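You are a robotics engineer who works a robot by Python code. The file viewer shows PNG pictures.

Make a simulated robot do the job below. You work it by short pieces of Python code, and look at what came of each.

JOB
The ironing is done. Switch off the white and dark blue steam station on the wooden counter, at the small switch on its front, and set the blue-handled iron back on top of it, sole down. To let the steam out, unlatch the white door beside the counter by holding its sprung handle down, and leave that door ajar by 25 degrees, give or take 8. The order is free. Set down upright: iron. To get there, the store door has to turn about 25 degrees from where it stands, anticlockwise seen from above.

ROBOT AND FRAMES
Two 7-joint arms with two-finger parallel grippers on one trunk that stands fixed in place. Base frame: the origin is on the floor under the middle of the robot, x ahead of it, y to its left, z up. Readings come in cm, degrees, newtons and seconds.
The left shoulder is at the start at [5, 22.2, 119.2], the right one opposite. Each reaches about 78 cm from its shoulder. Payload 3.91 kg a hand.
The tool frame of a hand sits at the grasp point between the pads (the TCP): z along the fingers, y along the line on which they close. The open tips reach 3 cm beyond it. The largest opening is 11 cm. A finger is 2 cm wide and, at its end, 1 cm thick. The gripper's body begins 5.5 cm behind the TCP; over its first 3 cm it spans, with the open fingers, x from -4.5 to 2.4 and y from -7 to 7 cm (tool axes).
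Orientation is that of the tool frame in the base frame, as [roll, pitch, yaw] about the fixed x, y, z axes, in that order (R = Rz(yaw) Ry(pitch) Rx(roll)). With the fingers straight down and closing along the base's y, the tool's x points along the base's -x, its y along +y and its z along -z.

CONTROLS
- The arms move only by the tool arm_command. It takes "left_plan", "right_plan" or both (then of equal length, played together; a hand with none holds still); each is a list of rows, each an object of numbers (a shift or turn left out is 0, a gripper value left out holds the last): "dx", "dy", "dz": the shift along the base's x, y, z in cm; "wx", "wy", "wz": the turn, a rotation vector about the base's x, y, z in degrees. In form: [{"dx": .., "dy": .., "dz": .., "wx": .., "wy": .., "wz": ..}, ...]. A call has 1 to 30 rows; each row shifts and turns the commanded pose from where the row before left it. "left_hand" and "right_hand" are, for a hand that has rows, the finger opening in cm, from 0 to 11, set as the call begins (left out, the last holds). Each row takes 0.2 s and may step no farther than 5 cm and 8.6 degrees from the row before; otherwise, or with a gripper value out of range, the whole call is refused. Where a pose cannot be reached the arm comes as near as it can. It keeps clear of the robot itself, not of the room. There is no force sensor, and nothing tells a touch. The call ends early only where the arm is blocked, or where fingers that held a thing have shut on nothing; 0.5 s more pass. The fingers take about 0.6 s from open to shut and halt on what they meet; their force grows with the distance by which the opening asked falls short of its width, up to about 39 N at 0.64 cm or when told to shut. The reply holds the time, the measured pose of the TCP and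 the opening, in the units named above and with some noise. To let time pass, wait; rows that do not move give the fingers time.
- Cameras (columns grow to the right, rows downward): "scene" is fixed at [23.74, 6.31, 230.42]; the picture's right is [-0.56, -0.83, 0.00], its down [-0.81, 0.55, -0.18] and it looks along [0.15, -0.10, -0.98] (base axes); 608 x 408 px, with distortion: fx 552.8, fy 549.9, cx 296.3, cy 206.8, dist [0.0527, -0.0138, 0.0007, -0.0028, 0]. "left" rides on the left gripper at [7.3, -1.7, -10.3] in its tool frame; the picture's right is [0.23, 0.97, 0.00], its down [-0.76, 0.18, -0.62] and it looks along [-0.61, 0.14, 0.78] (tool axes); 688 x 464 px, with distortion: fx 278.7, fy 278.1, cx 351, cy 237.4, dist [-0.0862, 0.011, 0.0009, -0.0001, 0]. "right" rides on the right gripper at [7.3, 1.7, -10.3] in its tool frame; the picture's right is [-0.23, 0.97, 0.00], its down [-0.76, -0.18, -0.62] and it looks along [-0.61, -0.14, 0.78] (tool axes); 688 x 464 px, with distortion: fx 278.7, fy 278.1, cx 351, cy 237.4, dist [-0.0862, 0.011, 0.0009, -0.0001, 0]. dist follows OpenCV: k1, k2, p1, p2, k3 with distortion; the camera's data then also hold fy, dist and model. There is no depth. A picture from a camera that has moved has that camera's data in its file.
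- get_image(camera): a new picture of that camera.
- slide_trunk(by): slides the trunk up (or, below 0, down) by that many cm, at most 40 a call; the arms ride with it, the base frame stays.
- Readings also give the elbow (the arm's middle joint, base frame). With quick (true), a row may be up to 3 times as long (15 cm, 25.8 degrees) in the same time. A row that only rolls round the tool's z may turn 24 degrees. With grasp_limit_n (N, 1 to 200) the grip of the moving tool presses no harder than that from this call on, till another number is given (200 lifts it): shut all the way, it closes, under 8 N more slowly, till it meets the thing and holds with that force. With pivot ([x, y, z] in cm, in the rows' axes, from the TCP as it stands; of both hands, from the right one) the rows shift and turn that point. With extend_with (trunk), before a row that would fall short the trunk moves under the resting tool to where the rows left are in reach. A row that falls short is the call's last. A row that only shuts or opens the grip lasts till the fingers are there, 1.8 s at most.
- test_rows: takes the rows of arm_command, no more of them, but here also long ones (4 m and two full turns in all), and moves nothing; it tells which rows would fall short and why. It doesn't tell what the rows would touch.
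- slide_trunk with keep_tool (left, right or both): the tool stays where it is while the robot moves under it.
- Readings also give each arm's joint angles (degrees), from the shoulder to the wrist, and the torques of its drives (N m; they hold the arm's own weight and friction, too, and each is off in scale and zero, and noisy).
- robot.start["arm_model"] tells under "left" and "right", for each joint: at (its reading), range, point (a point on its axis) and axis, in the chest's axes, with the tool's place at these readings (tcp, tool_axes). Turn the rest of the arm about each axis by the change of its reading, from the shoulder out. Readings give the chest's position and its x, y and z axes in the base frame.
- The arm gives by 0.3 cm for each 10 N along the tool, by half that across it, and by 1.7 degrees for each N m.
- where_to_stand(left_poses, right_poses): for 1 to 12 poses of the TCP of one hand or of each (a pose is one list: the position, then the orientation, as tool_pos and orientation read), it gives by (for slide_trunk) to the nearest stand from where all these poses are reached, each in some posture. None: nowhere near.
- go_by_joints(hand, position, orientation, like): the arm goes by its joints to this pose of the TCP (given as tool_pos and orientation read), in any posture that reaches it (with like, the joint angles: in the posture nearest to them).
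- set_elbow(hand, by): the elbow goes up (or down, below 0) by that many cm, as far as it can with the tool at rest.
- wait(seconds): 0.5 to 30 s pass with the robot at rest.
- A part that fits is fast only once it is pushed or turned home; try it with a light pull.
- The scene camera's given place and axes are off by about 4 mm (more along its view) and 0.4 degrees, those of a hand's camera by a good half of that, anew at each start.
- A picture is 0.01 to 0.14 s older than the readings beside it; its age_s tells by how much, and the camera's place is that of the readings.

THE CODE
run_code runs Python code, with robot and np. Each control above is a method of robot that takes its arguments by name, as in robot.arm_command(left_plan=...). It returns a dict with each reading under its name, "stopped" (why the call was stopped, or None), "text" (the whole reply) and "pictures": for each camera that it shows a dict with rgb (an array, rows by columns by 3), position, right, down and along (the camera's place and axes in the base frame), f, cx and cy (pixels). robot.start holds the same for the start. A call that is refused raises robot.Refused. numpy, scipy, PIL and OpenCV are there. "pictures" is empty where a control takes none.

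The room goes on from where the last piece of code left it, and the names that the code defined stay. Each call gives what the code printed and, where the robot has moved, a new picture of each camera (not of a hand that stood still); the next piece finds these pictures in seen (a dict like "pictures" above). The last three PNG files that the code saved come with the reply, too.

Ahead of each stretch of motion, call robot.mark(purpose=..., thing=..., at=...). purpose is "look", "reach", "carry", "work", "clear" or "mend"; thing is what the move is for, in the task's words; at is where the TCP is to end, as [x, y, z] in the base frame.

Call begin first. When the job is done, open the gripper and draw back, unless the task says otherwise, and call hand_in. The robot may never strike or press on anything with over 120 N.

Request:
begin()

```text
The code runs in /workdir/runs/start0.
clock: 0.0
left_tool_pos: [27.47, 5.26, 132.28]
left_orientation: [-179.9, 0.0, -180.0]
left_width: 11.02
left_joint angles: [133.5, 21.7, -75.4, 94.7, -43.5, 111.9, -91.8]
left_joint torques: [9.02, 0.82, 3.89, -3.11, 0.03, -0.04, 0.0]
left_elbow: [25.29, 31.25, 138.99]
right_tool_pos: [36.78, -24.16, 138.34]
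right_orientation: [180.0, 0.0, 180.0]
right_width: 11.01
right_joint angles: [161.4, 31.5, -128.6, 72.3, -38.1, 115.2, -148.3]
right_joint torques: [8.15, -3.48, 3.38, -3.39, 0.02, 0.15, 0.05]
right_elbow: [14.63, -36.04, 143.52]
trunk travel left (down, up): [-43.4, 4.9]
chest position: [0.02, -0.08, 119.18]
chest axes: [[1.0, 0.0004, 0.0], [-0.0004, 1.0, 0.0], [0.0, 0.0, 1.0]]
at 0 s; pictures: scene, right, left
```

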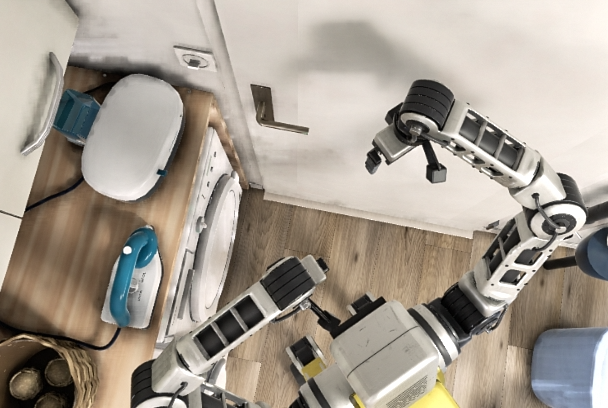

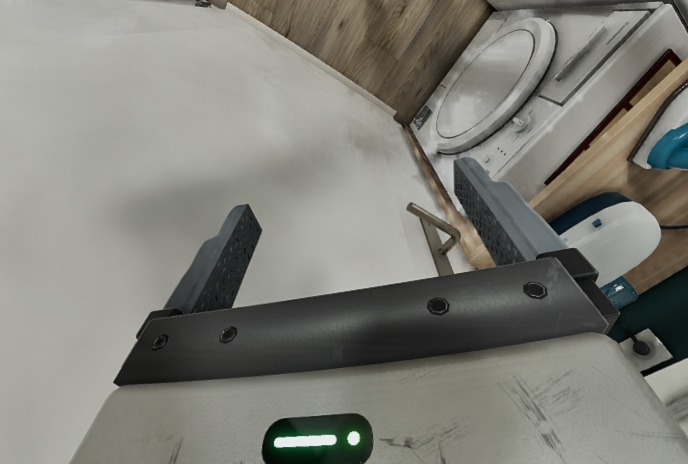

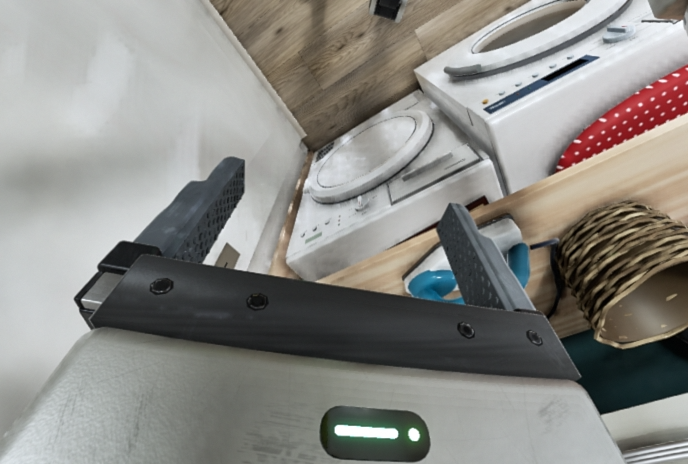

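```python
import cv2, json
from PIL import Image
from scipy.spatial.transform import Rotation as Rot
S=robot.start
print(S.keys())
for k,v in S['pictures'].items():
    print(k,{a:(b if a!='rgb' else b.shape) for a,b in v.items()})
print(S['arm_model'])
def up(img,name,box=None,s=3):
    if box: img=img[box[1]:box[3],box[0]:box[2]]
    Image.fromarray(cv2.resize(img,None,fx=s,fy=s,interpolation=cv2.INTER_CUBIC)).save(name)
P0=S['pictures']
up(P0['scene']['rgb'],'s0.png',s=2.5)
up(P0['right']['rgb'],'r0.png',s=2)
up(P0['left']['rgb'],'l0.png',s=2)
```

```text
dict_keys(['stopped', 'text', 'clock', 'left_tool_pos', 'left_orientation', 'left_width', 'left_joint angles', 'left_joint torques', 'left_elbow', 'right_tool_pos', 'right_orientation', 'right_width', 'right_joint angles', 'right_joint torques', 'right_elbow', 'trunk travel left (down, up)', 'chest position', 'chest axes', 'pictures', 'arm_model'])
scene {'position': array([ 23.74,   6.31, 230.42]), 'right': array([-0.5607, -0.828 ,  0.    ]), 'down': array([-0.8143,  0.5513, -0.1815]), 'along': array([ 0.1503, -0.1018, -0.9834]), 'f': 552.8, 'cx': 296.3, 'cy': 206.8, 'fy': 549.9, 'dist': array([ 0.0527, -0.0138,  0.0007, -0.0028,  0.    ]), 'model': 'radial', 'age_s': 0.035, 'rgb': (408, 608, 3)}
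right {'position': array([ 29.54, -22.53, 148.5 ]), 'right': array([2.257e-01, 9.742e-01, 5.000e-04]), 'down': array([ 0.7617, -0.1768,  0.6233]), 'along': array([ 0.6073, -0.1404, -0.782 ]), 'f': 278.7, 'cx': 351.0, 'cy': 237.4, 'fy': 278.1, 'dist': array([-0.0862,  0.011 ,  0.0009, -0.0001,  0.    ]), 'model': 'radial', 'age_s': 0.034, 'rgb': (464, 688, 3)}
left {'position': array([ 20.18,   3.48, 142.54]), 'right': array([-0.2296,  0.9733, -0.0012]), 'down': array([0.7609, 0.1803, 0.6234]), 'along': array([ 0.607 ,  0.1422, -0.7819]), 'f': 278.7, 'cx': 351.0, 'cy': 237.4, 'fy': 278.1, 'dist': array([-0.0862,  0.011 ,  0.0009, -0.0001,  0.    ]), 'model': 'radial', 'age_s': 0.039, 'rgb': (464, 688, 3)}
{'left': {'at': [133.54, 21.71, -75.38, 94.74, -43.47, 111.92, -91.76], 'range': [[-66.0, 170.0], [-23.0, 147.0], [-147.0, 147.0], [2.0, 144.0], [-164.0, 164.0], [-115.0, 115.0], [-172.0, 172.0]], 'point': [[5.0, 15.78, 0.0], [5.0, 22.22, 0.0], [11.01, 25.53, 5.71], [25.21, 31.44, 19.9], [26.85, 23.49, 24.71], [27.43, 5.34, 32.06], [27.43, 5.33, 26.56]], 'axis': [[0.0, -1.0, 0.0], [-0.6888, 0.0, 0.7249], [-0.6735, -0.37, -0.6399], [0.7342, -0.2345, -0.6371], [-0.0298, 0.9264, -0.3753], [0.9995, 0.0324, 0.0008], [-0.0008, 0.0022, 1.0]], 'slides': [False, False, False, False, False, False, False], 'tcp': [27.44, 5.3, 13.06], 'tool_axes': [[-1.0, -0.0017, -0.0008], [-0.0017, 1.0, -0.0022], [0.0008, -0.0022, -1.0]]}, 'right': {'at': [161.37, 31.5, -128.55, 72.27, -38.1, 115.16, -148.3], 'range': [[-66.0, 170.0], [-23.0, 147.0], [-147.0, 147.0], [2.0, 144.0], [-164.0, 164.0], [-115.0, 115.0], [-172.0, 172.0]], 'point': [[5.0, -15.78, 0.0], [5.0, -22.22, 0.0], [7.43, -26.89, 7.21], [14.55, -36.44, 24.42], [21.72, -33.45, 29.76], [36.8, -24.13, 38.09], [36.8, -24.13, 32.59]], 'axis':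 [[0.0, -1.0, 0.0], [0.9476, 0.0, -0.3195], [0.2724, -0.5225, 0.808], [-0.637, 0.5314, 0.5584], [0.7698, 0.476, 0.4252], [-0.5259, 0.8505, -0.0001], [0.0001, -0.0001, -1.0]], 'slides': [False, False, False, False, False, False, False], 'tcp': [36.8, -24.13, 19.09], 'tool_axes': [[-1.0, -0.0004, -0.0001], [-0.0004, 1.0, -0.0001], [0.0001, -0.0001, -1.0]]}}
at 0 s; pictures: s0.png, r0.png, l0.png
```

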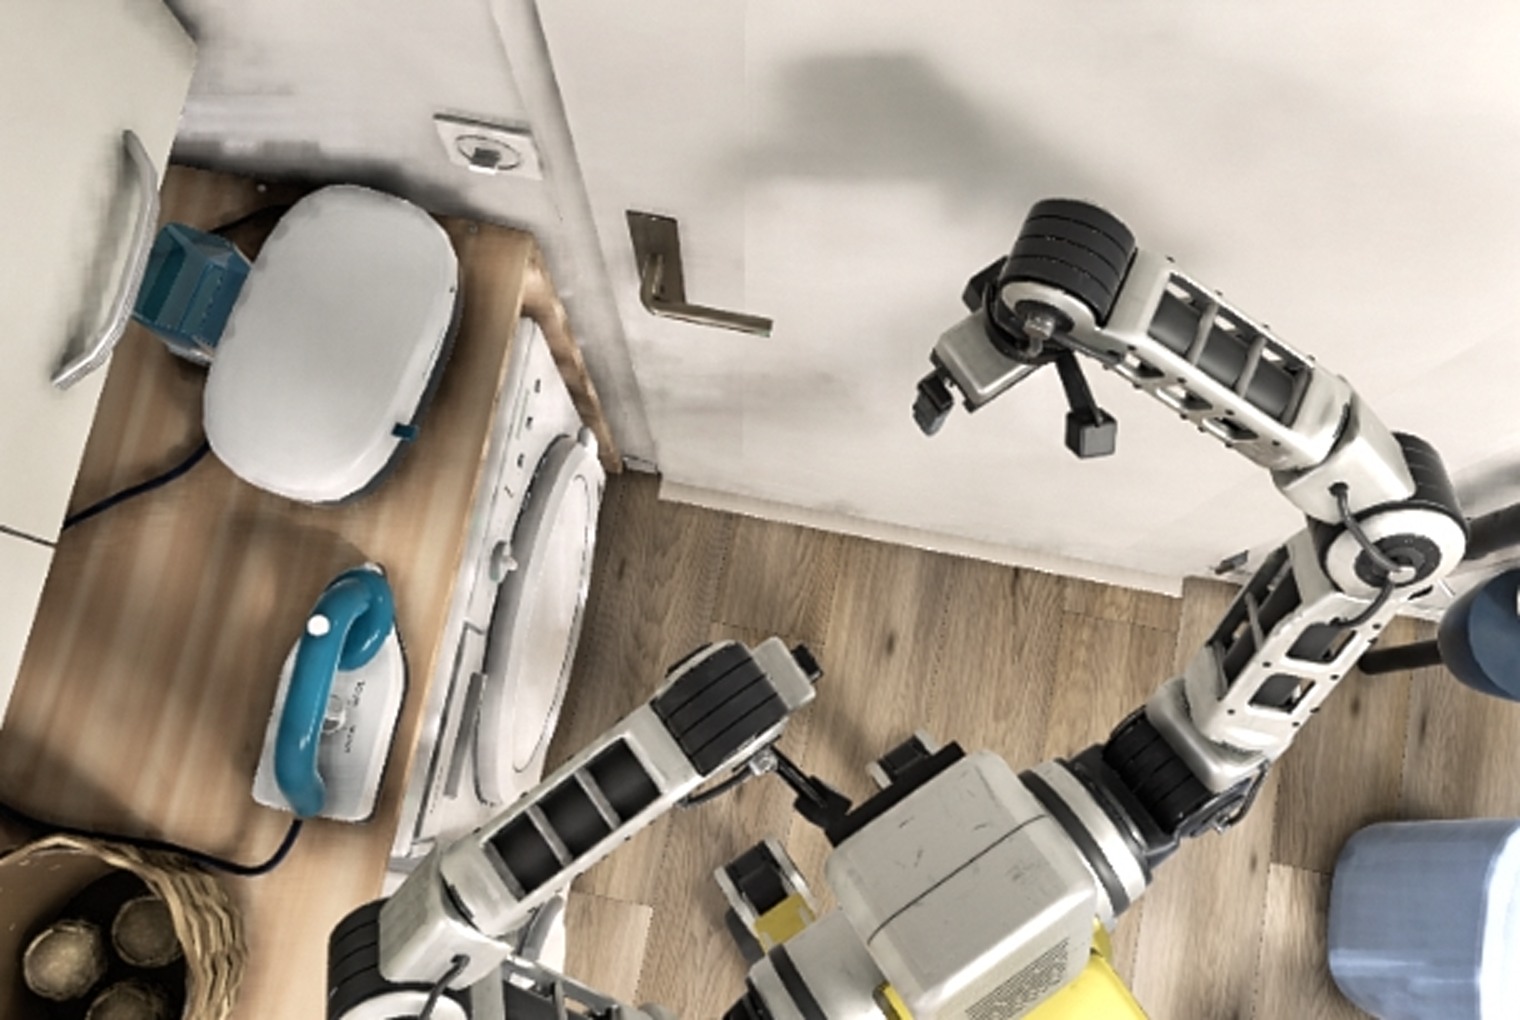

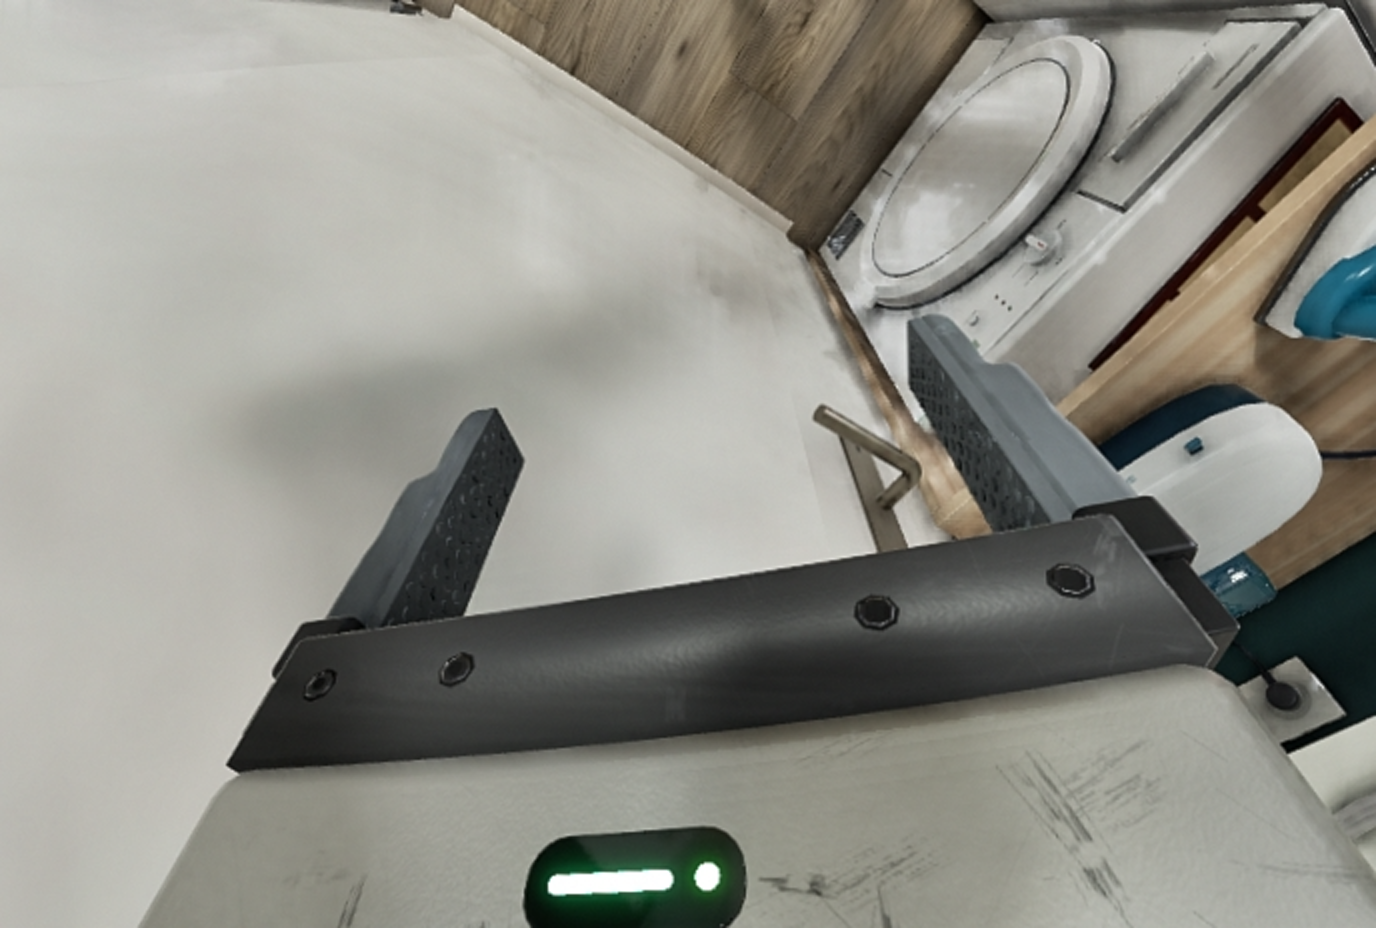

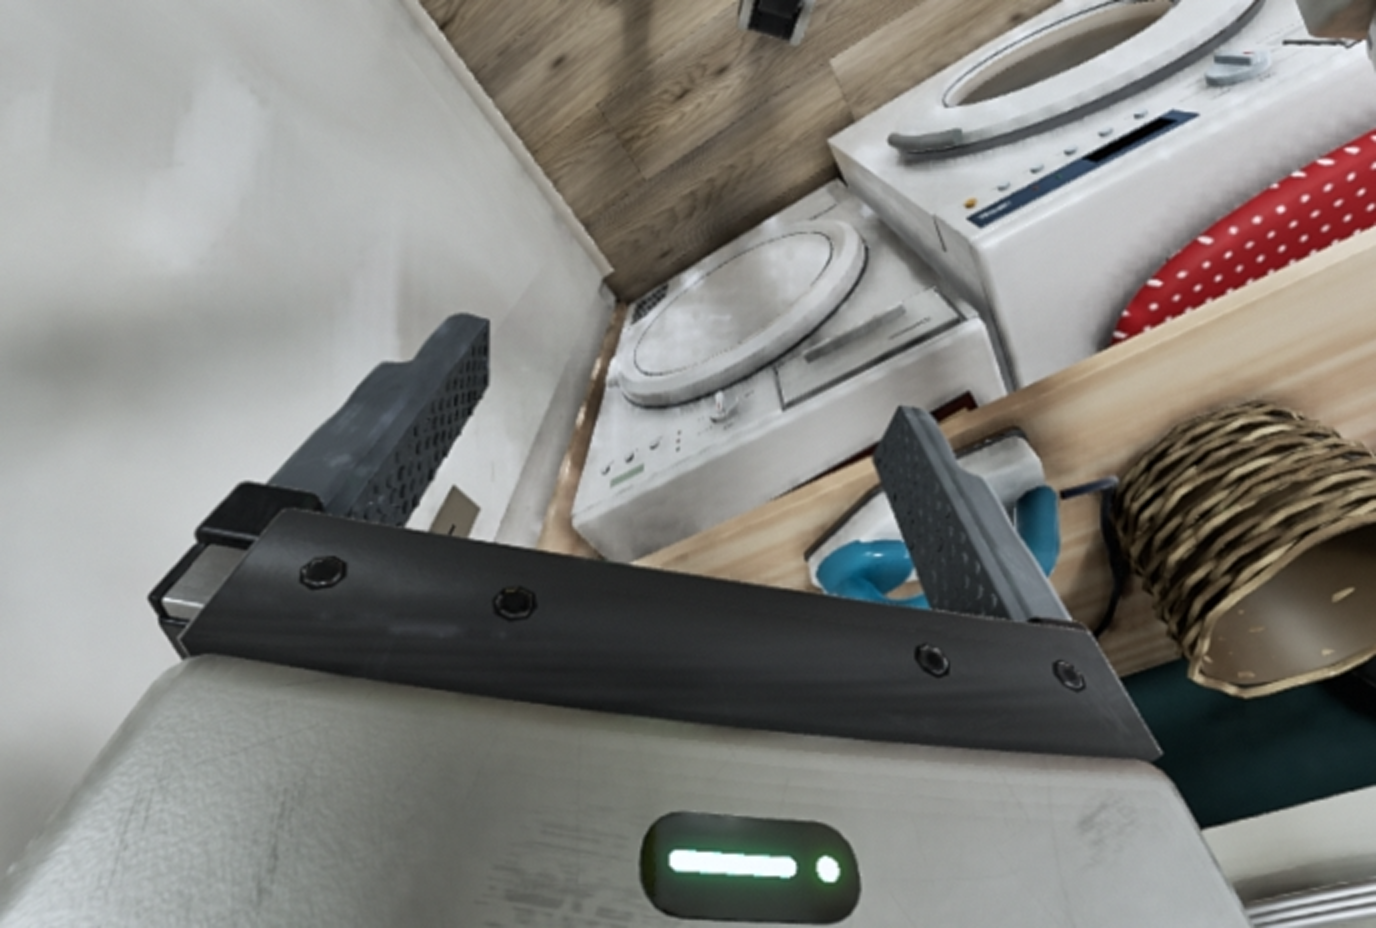

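```python
def K(p): return np.array([[p['f'],0,p['cx']],[0,p['fy'],p['cy']],[0,0,1]])
def RC(p):
    M=np.array([p['right'],p['down'],p['along']],float)
    u,s,vt=np.linalg.svd(M); return u@vt
def ray(p,uv):
    n=cv2.undistortPointsIter(np.array([[uv]],float),K(p),np.array(p['dist'],float),None,None,(3,100,1e-9))[0,0]
    d=RC(p).T@np.array([n[0],n[1],1]); return np.array(p['position'],float),d/np.linalg.norm(d)
def proj(p,X):
    X=np.atleast_2d(np.array(X,float))
    c=(X-p['position'])@RC(p).T
    uv,_=cv2.projectPoints(c,np.zeros(3),np.zeros(3),K(p),np.array(p['dist'],float))
    return uv[:,0]
def onz(p,uv,z):
    o,d=ray(p,uv); return o+d*(z-o[2])/d[2]
def onpl(p,uv,P,n):
    o,d=ray(p,uv); return o+d*((np.array(P)-o)@n)/(d@n)
def tri(*obs):
    A=np.zeros((3,3));b=np.zeros(3);rs=[]
    for p,uv in obs:
        o,d=ray(p,uv);M=np.eye(3)-np.outer(d,d);A+=M;b+=M@o;rs.append((o,M))
    X=np.linalg.solve(A,b)
    return X,[round(float(np.linalg.norm(M@(X-o))),2) for o,M in rs]
def grab(cam,n=6):
    ps=[]
    for i in range(n):
        r=robot.get_image(camera=cam); ps.append(r['pictures'][cam])
    p=dict(ps[-1]); p['rgb']=np.mean([q['rgb'] for q in ps],0).round().astype(np.uint8)
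    for k in ['position','right','down','along']: p[k]=np.mean([q[k] for q in ps],0)
    return p
def crop(p,name,box,s=6,pts=None,gamma=1.0,grid=10):
    img=p['rgb'][box[1]:box[3],box[0]:box[2]]
    img=(255*(img/255.)**gamma).astype(np.uint8)
    im=cv2.resize(img,None,fx=s,fy=s,interpolation=cv2.INTER_CUBIC)
    f=lambda u,v:(int(round((u-box[0]+.5)*s-.5)),int(round((v-box[1]+.5)*s-.5)))
    for u in range(-(-box[0]//grid)*grid,box[2],grid):
        x=f(u,0)[0]; cv2.line(im,(x,0),(x,8),(255,0,0),1); cv2.putText(im,str(u),(x-12,20),0,0.4,(255,0,0),1)
        for v in range(-(-box[1]//grid)*grid,box[3],grid): cv2.circle(im,f(u,v),1,(255,0,0),-1)
    for v in range(-(-box[1]//grid)*grid,box[3],grid):
        y=f(0,v)[1]; cv2.line(im,(0,y),(8,y),(255,0,0),1); cv2.putText(im,str(v),(10,y+4),0,0.4,(255,0,0),1)
    if pts is not None:
        for u,v in proj(p,pts): cv2.circle(im,f(u,v),2,(0,255,0),-1)
    Image.fromarray(im).save(name)
np.set_printoptions(precision=2,suppress=True,linewidth=160)
s0=grab('scene');r0=grab('right');l0=grab('left')
crop(s0,'a.png',(40,55,330,215),s=5)
crop(r0,'b.png',(390,130,688,320),s=5)
crop(s0,'c.png',(70,210,200,360),s=7)
```

```text
at 0 s; pictures: a.png, b.png, c.png
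```

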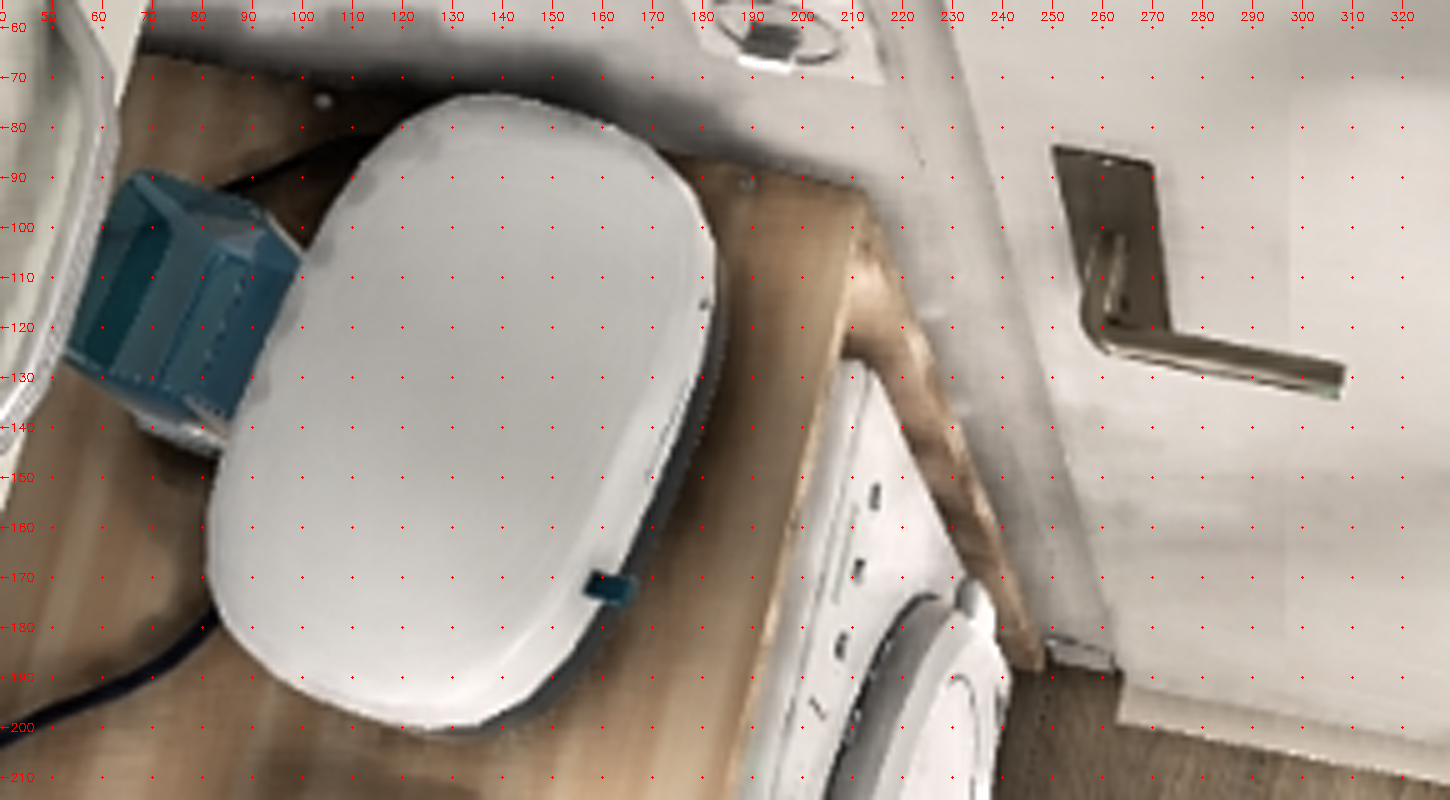

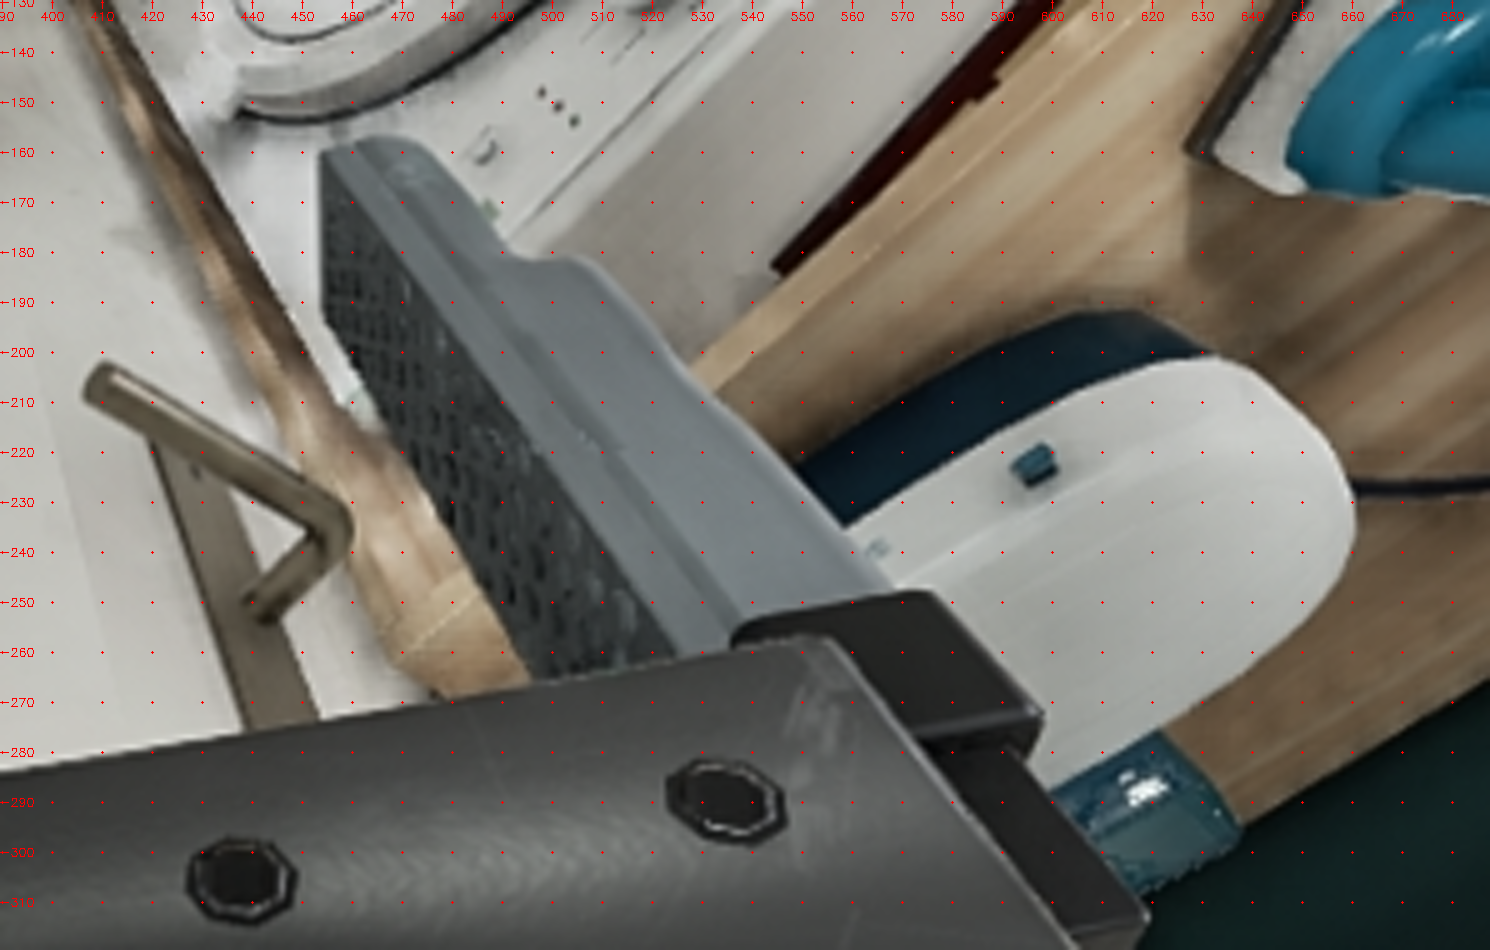

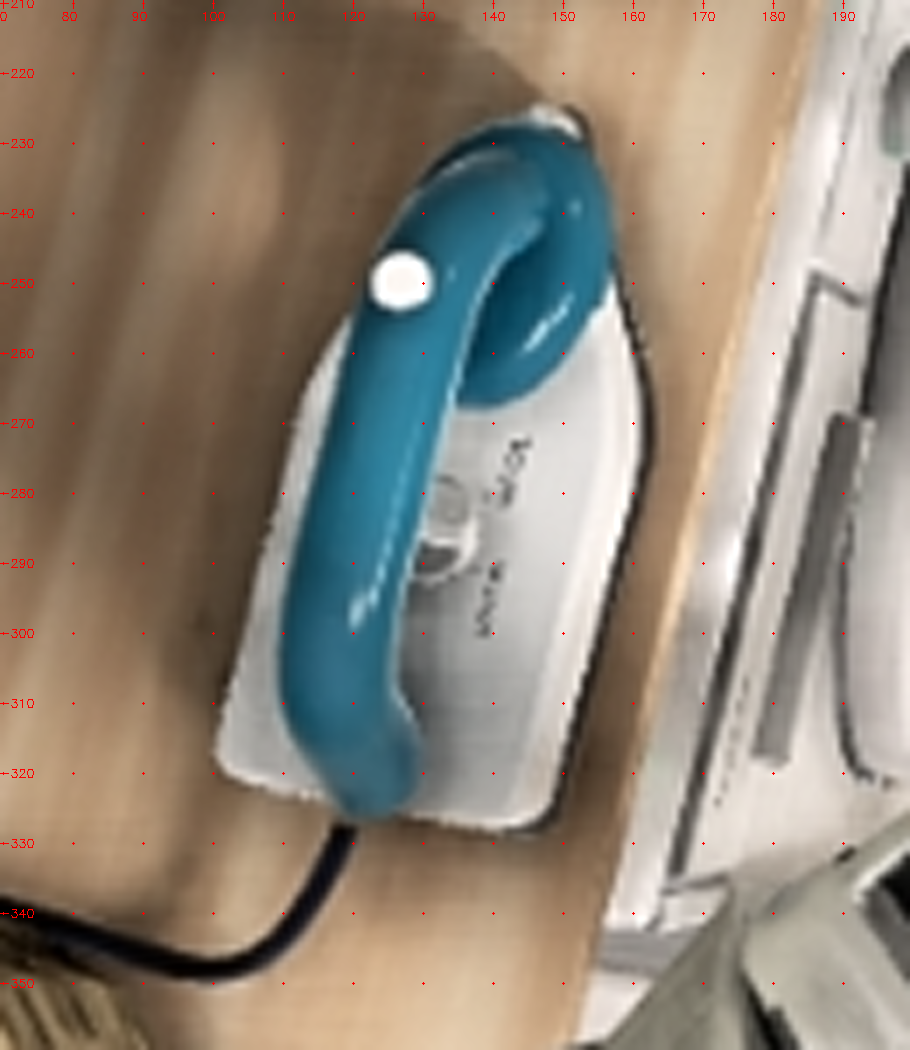

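```python
print('switch',tri((s0,(161.5,172)),(r0,(596.5,222.5))))
print('handle tip',tri((s0,(308,131)),(r0,(409,206))))
print('handle bend',tri((s0,(260,121)),(r0,(456.5,234))))
print('handle root',tri((s0,(262,102)),(r0,(441,252))))
print('iron tip',tri((s0,(151,225)),(r0,(627.5,160)),(l0,(403,277))))
print('counter corner',tri((s0,(212,93)),(r0,(471,260))))
for uv in [(263.5,199),(472,238),(263,189),(248,188),(474,231),(494,224)]: print(uv,onz(s0,uv,0))
print('door bottom',tri((s0,(263.5,199)),(r0,(396,112)),(l0,(306,135.5))))
print('door bottom2',tri((s0,(472,238)),(r0,(228,2))))
crop(l0,'a.png',(380,180,600,330),s=6)
crop(s0,'b.png',(440,170,608,300),s=7)
crop(r0,'c.png',(150,0,300,60),s=8)
```

```text
switch (array([ 65.44,  14.2 , 110.58]), [0.08, 0.08])
handle tip (array([ 55.55, -18.54, 109.24]), [0.19, 0.19])
handle bend (array([ 63.69, -10.71, 109.02]), [0.08, 0.08])
handle root (array([ 67.2 , -13.65, 109.28]), [0.13, 0.13])
iron tip (array([ 58.55,  23.43, 102.96]), [0.02, 0.05, 0.07])
counter corner (array([ 78.04,  -5.63, 102.64]), [0.24, 0.24])
(263.5, 199) [69.57 -7.9   0.  ]
(472, 238) [  6.72 -70.94   0.  ]
(263, 189) [ 73.33 -10.14   0.  ]
(248, 188) [77.28 -5.09  0.  ]
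(474, 231) [  8.61 -73.44   0.  ]
(494, 224) [  6.32 -82.16   0.  ]
door bottom (array([69.55, -8.18,  2.71]), [0.67, 0.47, 0.48])
door bottom2 (array([  6.23, -73.24,  -6.46]), [0.12, 0.12])
at 0 s; pictures: a.png, b.png, c.png
```

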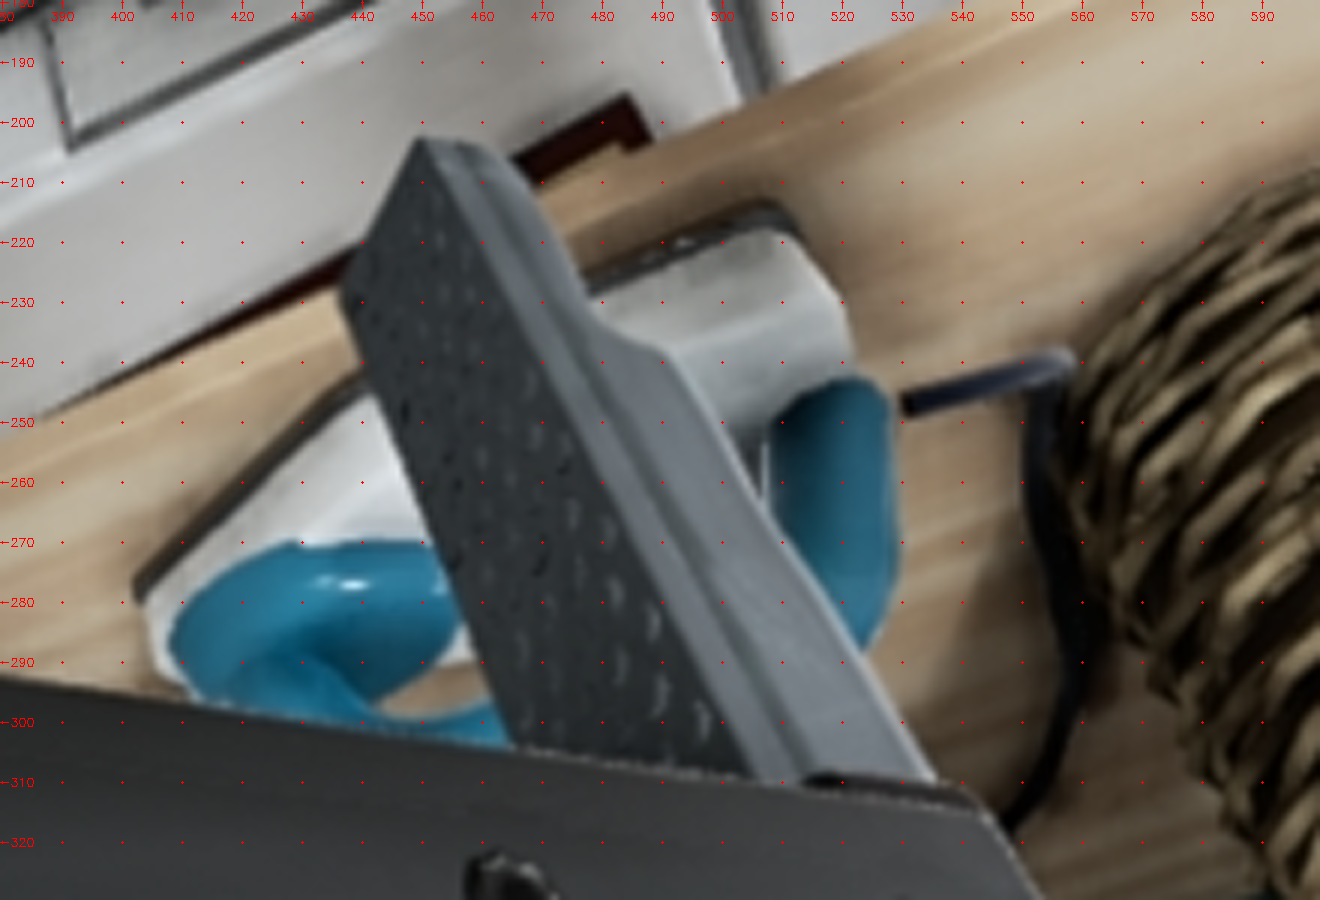

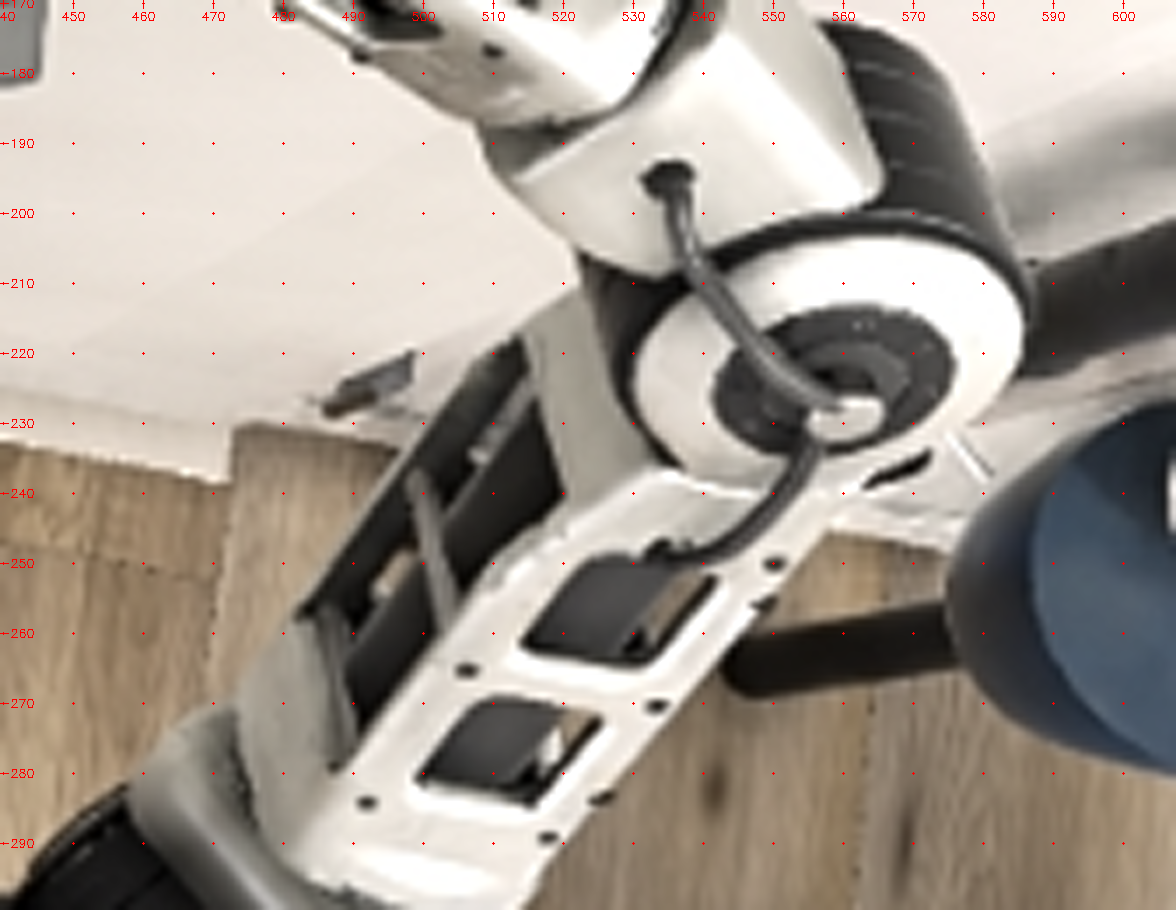

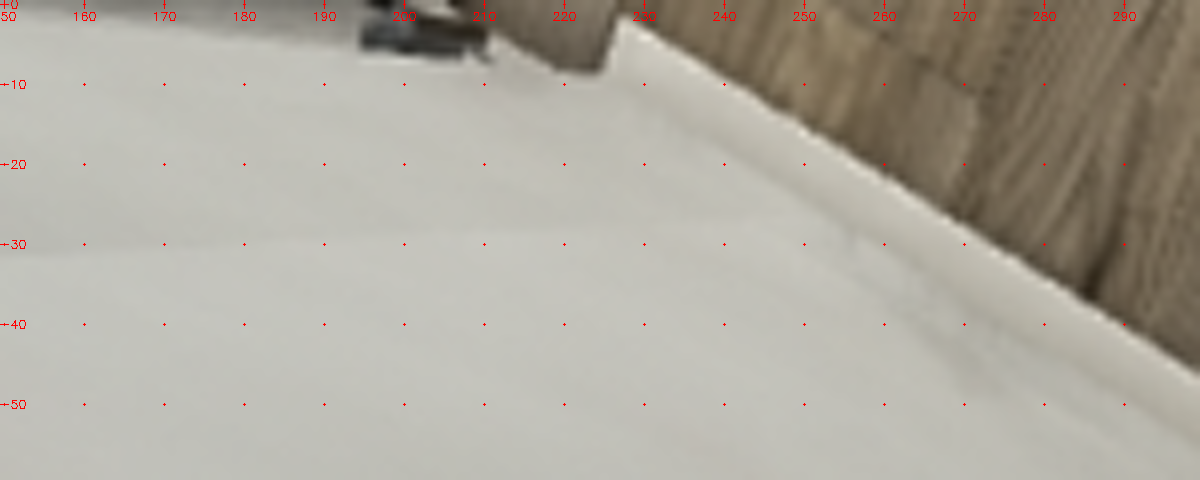

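```python
q=np.sqrt(.5)
RM=np.array([[q,-q,0],[q,q,0],[0,0,1]])  # rows: a (to door), b (to counter back), z
ea,eb,ez=RM
def rm(X): return np.array(X)@RM.T
def bs(A): return np.array(A,float)@RM
print('cab corner',rm(onpl(s0,(78,18),bs([59,0,0]),ea)))
zc=onpl(s0,(78,18),bs([59,0,0]),ea)[2]
for uv in [(78,18),(67,65),(22,217),(0,293)]: print('cab edge',rm(onz(s0,uv,zc)))
for uv in [(212,93),(203,140),(186,215),(165,300),(152,360),(68,66)]: print('counter edge',rm(onz(s0,uv,102.7)))
for uv in [(487,228),(498,222)]: print('hinge',rm(onpl(s0,uv,bs([57,0,0]),ea)))
for uv in [(195,4),(210,5)]: print('hinge r',rm(onpl(r0,uv,bs([57,0,0]),ea)))
print('hinge tri',rm(tri((s0,(487,228)),(r0,(210,5)))[0]),rm(tri((s0,(498,222)),(r0,(195,4)))[0]))
for uv in [(151,225),(163,270),(148,328),(100,318)]: print('iron sole',rm(onz(s0,uv,103)))
print('iron heel corner',rm(tri((s0,(148,328)),(l0,(508,213)))[0]))
print('cord start',rm(tri((s0,(119,327)),(l0,(530,247)))[0]),tri((s0,(119,327)),(l0,(530,247)))[1])
for z in [112,114,116,118]:
    print(z,'handle',[rm(onz(s0,uv,z)) for uv in [(127,249.5),(126.5,265),(122,282),(118,300)]])
for uv in [(360,303),(305,350),(370,293),(410,365),(460,405)]: print('base',onz(s0,uv,10),rm(onz(s0,uv,10)))
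for uv in [(250.5,84),(270,87),(273.5,121)]: print('plate',rm(onpl(s0,uv,bs([57.2,0,0]),ea)))
for z in [112,114,116]:
    print(z,'station',[rm(onz(s0,uv,z))[:2] for uv in [(145,74),(180,105),(166,140),(152,178),(120,197),(82,165),(95,118)]])
r=robot.test_rows(left_plan=[{'dx':5}]);print(r)
```

```text
cab corner [ 59.    73.   130.74]
cab edge [ 59.    73.   130.74]
cab edge [ 49.22  72.61 130.74]
cab edge [ 19.24  72.82 130.74]
cab edge [  5.45  72.7  130.74]
counter edge [ 59.4   51.17 102.7 ]
counter edge [ 47.32  50.73 102.7 ]
counter edge [ 28.69  50.62 102.7 ]
counter edge [  8.67  50.8  102.7 ]
counter edge [ -4.62  50.49 102.7 ]
counter edge [ 59.39  86.76 102.7 ]
hinge [ 57.   -46.    15.92]
hinge [ 57.   -45.16  30.17]
hinge r [ 57.   -43.19  34.68]
hinge r [ 57.   -43.84  21.02]
hinge tri [ 58.85 -48.62   8.07] [ 58.31 -46.83  25.64]
iron sole [ 24.83  57.93 103.  ]
iron sole [ 15.19  52.77 103.  ]
iron sole [  1.97  52.97 103.  ]
iron sole [  2.17  63.95 103.  ]
iron heel corner [  2.17  52.95 103.25]
cord start [  1.54  57.89 107.89] [0.08, 0.08]
112 handle [array([ 17.83,  59.05, 112.  ]), array([ 14.6 ,  58.34, 112.  ]), array([ 10.94,  58.37, 112.  ]), array([  7.15,  58.24, 112.  ])]
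114 handle [array([ 17.74,  58.41, 114.  ]), array([ 14.56,  57.71, 114.  ]), array([ 10.96,  57.74, 114.  ]), array([  7.24,  57.62, 114.  ])]
116 handle [array([ 17.65,  57.77, 116.  ]), array([ 14.52,  57.08, 116.  ]), array([ 10.99,  57.11, 116.  ]), array([  7.32,  56.99, 116.  ])]
118 handle [array([ 17.55,  57.14, 118.  ]), array([ 14.48,  56.46, 118.  ]), array([ 11.01,  56.49, 118.  ]), array([  7.41,  56.37, 118.  ])]
base [ 11.49 -15.59  10.  ] [19.15 -2.9  10.  ]
base [ 8.81 12.32 10.  ] [-2.48 14.94 10.  ]
base [ 12.45 -21.1   10.  ] [23.73 -6.11 10.  ]
base [-18.3  -17.91  10.  ] [ -0.28 -25.6   10.  ]
base [-40.42 -24.9   10.  ] [-10.98 -46.19  10.  ]
plate [ 57.2   39.86 118.38]
plate [ 57.2   35.59 118.71]
plate [57.2  35.74 96.88]
112 station [array([57.49, 64.74]), array([51.8, 55.4]), array([43.21, 56.59]), array([34.16, 57.59]), array([28.7 , 63.34]), array([34.13, 73.14]), array([45.17, 73.09])]
114 station [array([56.72, 64.  ]), array([51.13, 54.82]), array([42.69, 56.  ]), array([33.79, 56.97]), array([28.43, 62.62]), array([33.76, 72.26]), array([44.61, 72.22])]
116 station [array([55.96, 63.27]), array([50.46, 54.24]), array([42.16, 55.4 ]), array([33.42, 56.36]), array([28.15, 61.91]), array([33.39, 71.38]), array([44.06, 71.34])]
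{'stopped': None, 'text': 'every row is in reach', 'every row is in reach': '', 'pictures': {}}
at 0 s; pictures: scene
```

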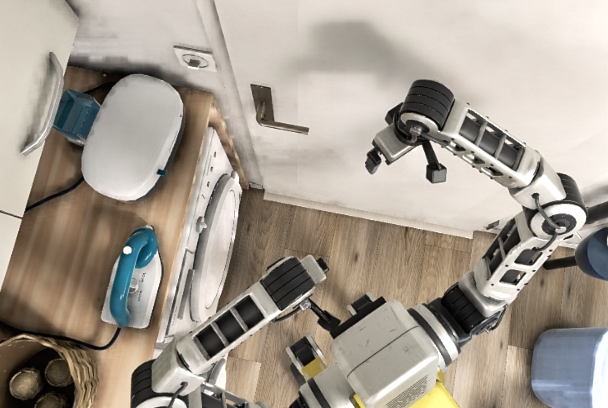

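```python
from scipy.optimize import least_squares
def line_a(*obs):
    # line parallel to a: find (b,z)
    A=[];B=[]
    for p,uv in obs:
        o,d=ray(p,uv);o=rm(o)[1:];d=rm(d)[1:];n=np.array([-d[1],d[0]])/np.linalg.norm(d);A.append(n);B.append(n@o)
    x=np.linalg.lstsq(np.array(A),np.array(B),rcond=None)[0];return x,np.array(A)@x-B
print('cab edge',line_a((s0,(22,217)),(s0,(67,65)),(r0,(645,375)),(r0,(686,360)),(l0,(604,415)),(l0,(686,393))))
AM=S['arm_model']
def fk(h,qq,cz=119.18):
    m=AM[h];R=np.eye(3);t=np.zeros(3);pts=[]
    for i in range(7):
        p=np.array(m['point'][i]);ax=np.array(m['axis'][i]);ax=ax/np.linalg.norm(ax)
        pts.append(R@p+t)
        Ri=cv2.Rodrigues(ax*np.radians(qq[i]-m['at'][i]))[0]
        t=R@(p-Ri@p)+t;R=R@Ri
    off=np.array([0.02,-0.08,cz])
    return R@np.array(m['tcp'])+t+off,R@np.array(m['tool_axes']).T,np.array(pts)+off
def ik(h,P,R,q0,cz=119.18,el=None,w=0.02):
    rg=np.array(AM[h]['range'],float);q0=np.clip(q0,rg[:,0]+.01,rg[:,1]-.01)
    def f(x):
        p,r,pts=fk(h,x,cz)
        e=[p-P,cv2.Rodrigues(r@R.T)[0].ravel()*30,(x-q0)*0.001]
        if el is not None: e.append((pts[3]-el)*w)
        return np.concatenate(e)
    s=least_squares(f,q0,bounds=(rg[:,0],rg[:,1]),max_nfev=60)
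    return s.x,np.linalg.norm(s.fun[:6])
def Riron(th,ph,sg=1):
    th,ph=np.radians([th,ph]);d=np.array([0,np.sin(th),-np.cos(th)])
    z=np.sin(ph)*np.array([1,0,0])+np.cos(ph)*d;x=sg*(np.cos(ph)*np.array([1,0,0])-np.sin(ph)*d)
    return RM.T@np.array([x,np.cross(z,x),z]).T
def eul(R): return Rot.from_matrix(R).as_euler('xyz',degrees=True)
def Rof(e): return Rot.from_euler('xyz',e,degrees=True).as_matrix()
print(fk('left',[0]*7)[0],fk('left',[0]*7)[1],fk('left',[0]*7)[2])
qL=np.array(S['left_joint angles']);qR=np.array(S['right_joint angles'])
def follow(h,q0,poses,cz=119.18,n=8,pr=True):
    p,R,_=fk(h,q0,cz);qq=q0
    for P,R1 in poses:
        rv=Rot.from_matrix(R1@R.T).as_rotvec();em=0
        for t in np.linspace(0,1,n+1)[1:]:
            qq,e=ik(h,p+(P-p)*t,Rot.from_rotvec(rv*t).as_matrix()@R,qq,cz);em=max(em,e)
        p,R=P,R1
        if pr: print('  ',qq.round(0),'err',round(e,2),round(em,2),'elbow(room)',rm(fk(h,qq,cz)[2][3]))
    return qq
for sg in [1,-1]:
  for th,ph in [(45,25),(60,25),(50,35)]:
    print(sg,th,ph)
    follow('left',qL,[(bs([35,45,115]),Riron(65,10,sg)),(bs([12,58,113.5]),Riron(th,ph,sg)),(bs([41,63.5,127]),Riron(th,ph,sg))],cz=123)
crop(r0,'a.png',(590,300,688,464),s=6)
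crop(s0,'b.png',(0,0,200,220),s=5)
```

```text
cab edge (array([ 73.11, 129.97]), array([-0.1 ,  0.09,  0.25, -0.1 , -0.13, -0.01]))
[ 5.   22.17 41.61] [[-1. -0. -0.]
 [-0.  1.  0.]
 [ 0.  0. -1.]] [[  5.02  15.7  119.18]
 [  5.02  22.14 119.18]
 [  5.02  22.15 110.25]
 [  7.02  22.15  89.42]
 [  5.01  22.15  80.2 ]
 [  5.01  22.16  60.61]
 [  5.01  22.16  55.11]]
1 45 25
   [ 112.    4. -118.   89. -126.   95.   33.] err 0.0 0.0 elbow(room) [  7.29  39.3  133.47]
   [ 126.   71. -125.  124. -129.   63.    8.] err 0.0 0.0 elbow(room) [-24.75  45.61 128.68]
   [ 111.    5. -107.   29.  -98.   60.  -26.] err 0.0 0.0 elbow(room) [  7.38  39.43 133.02]
1 60 25
   [ 112.    4. -118.   89. -126.   95.   33.] err 0.0 0.0 elbow(room) [  7.29  39.3  133.47]
   [ 120.   71. -126.  129. -152.   69.   16.] err 0.0 0.0 elbow(room) [-24.2   46.05 127.75]
   [ 108.   11. -102.   47. -125.   60.  -12.] err 0.0 0.0 elbow(room) [  5.13  41.84 131.94]
1 50 35
   [ 112.    4. -118.   89. -126.   95.   33.] err 0.0 0.0 elbow(room) [  7.29  39.3  133.47]
   [ 128.   78. -131.  127. -140.   51.    7.] err 0.0 0.0 elbow(room) [-27.54  44.44 126.82]
   [ 115.   15. -115.   49.  -99.   46.  -17.] err 0.0 0.0 elbow(room) [  2.87  42.31 134.46]
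-1 45 25
   [ 112.    4. -118.   89. -125.   95. -147.] err 0.0 0.0 elbow(room) [  7.29  39.29 133.48]
   [ 128.   70. -128.  124. -129.   62. -171.] err 0.0 0.0 elbow(room) [-24.69  45.53 129.15]
   [ 127.    7. -142.   61.  -90.   42. -172.] err 5.79 5.79 elbow(room) [  3.41  38.48 139.65]
-1 60 25
   [ 112.    4. -118.   89. -125.   95. -147.] err 0.0 0.0 elbow(room) [  7.29  39.29 133.48]
   [ 121.   71. -126.  129. -152.   69. -164.] err 0.0 0.0 elbow(room) [-24.19  46.05 127.8 ]
   [ 126.    3. -147.   57.  -97.   41. -172.] err 2.1 2.1 elbow(room) [  5.35  37.3  139.04]
-1 50 35
   [ 112.    4. -118.   89. -125.   95. -147.] err 0.0 0.0 elbow(room) [  7.29  39.29 133.48]
   [ 132.   77. -134.  127. -140.   51. -172.] err 0.0 0.0 elbow(room) [-27.48  44.4  127.29]
   [ 128.    9. -147.   63.  -92.   29. -172.] err 3.42 3.42 elbow(room) [  2.57  38.75 140.09]
at 0 s; pictures: a.png, b.png
```

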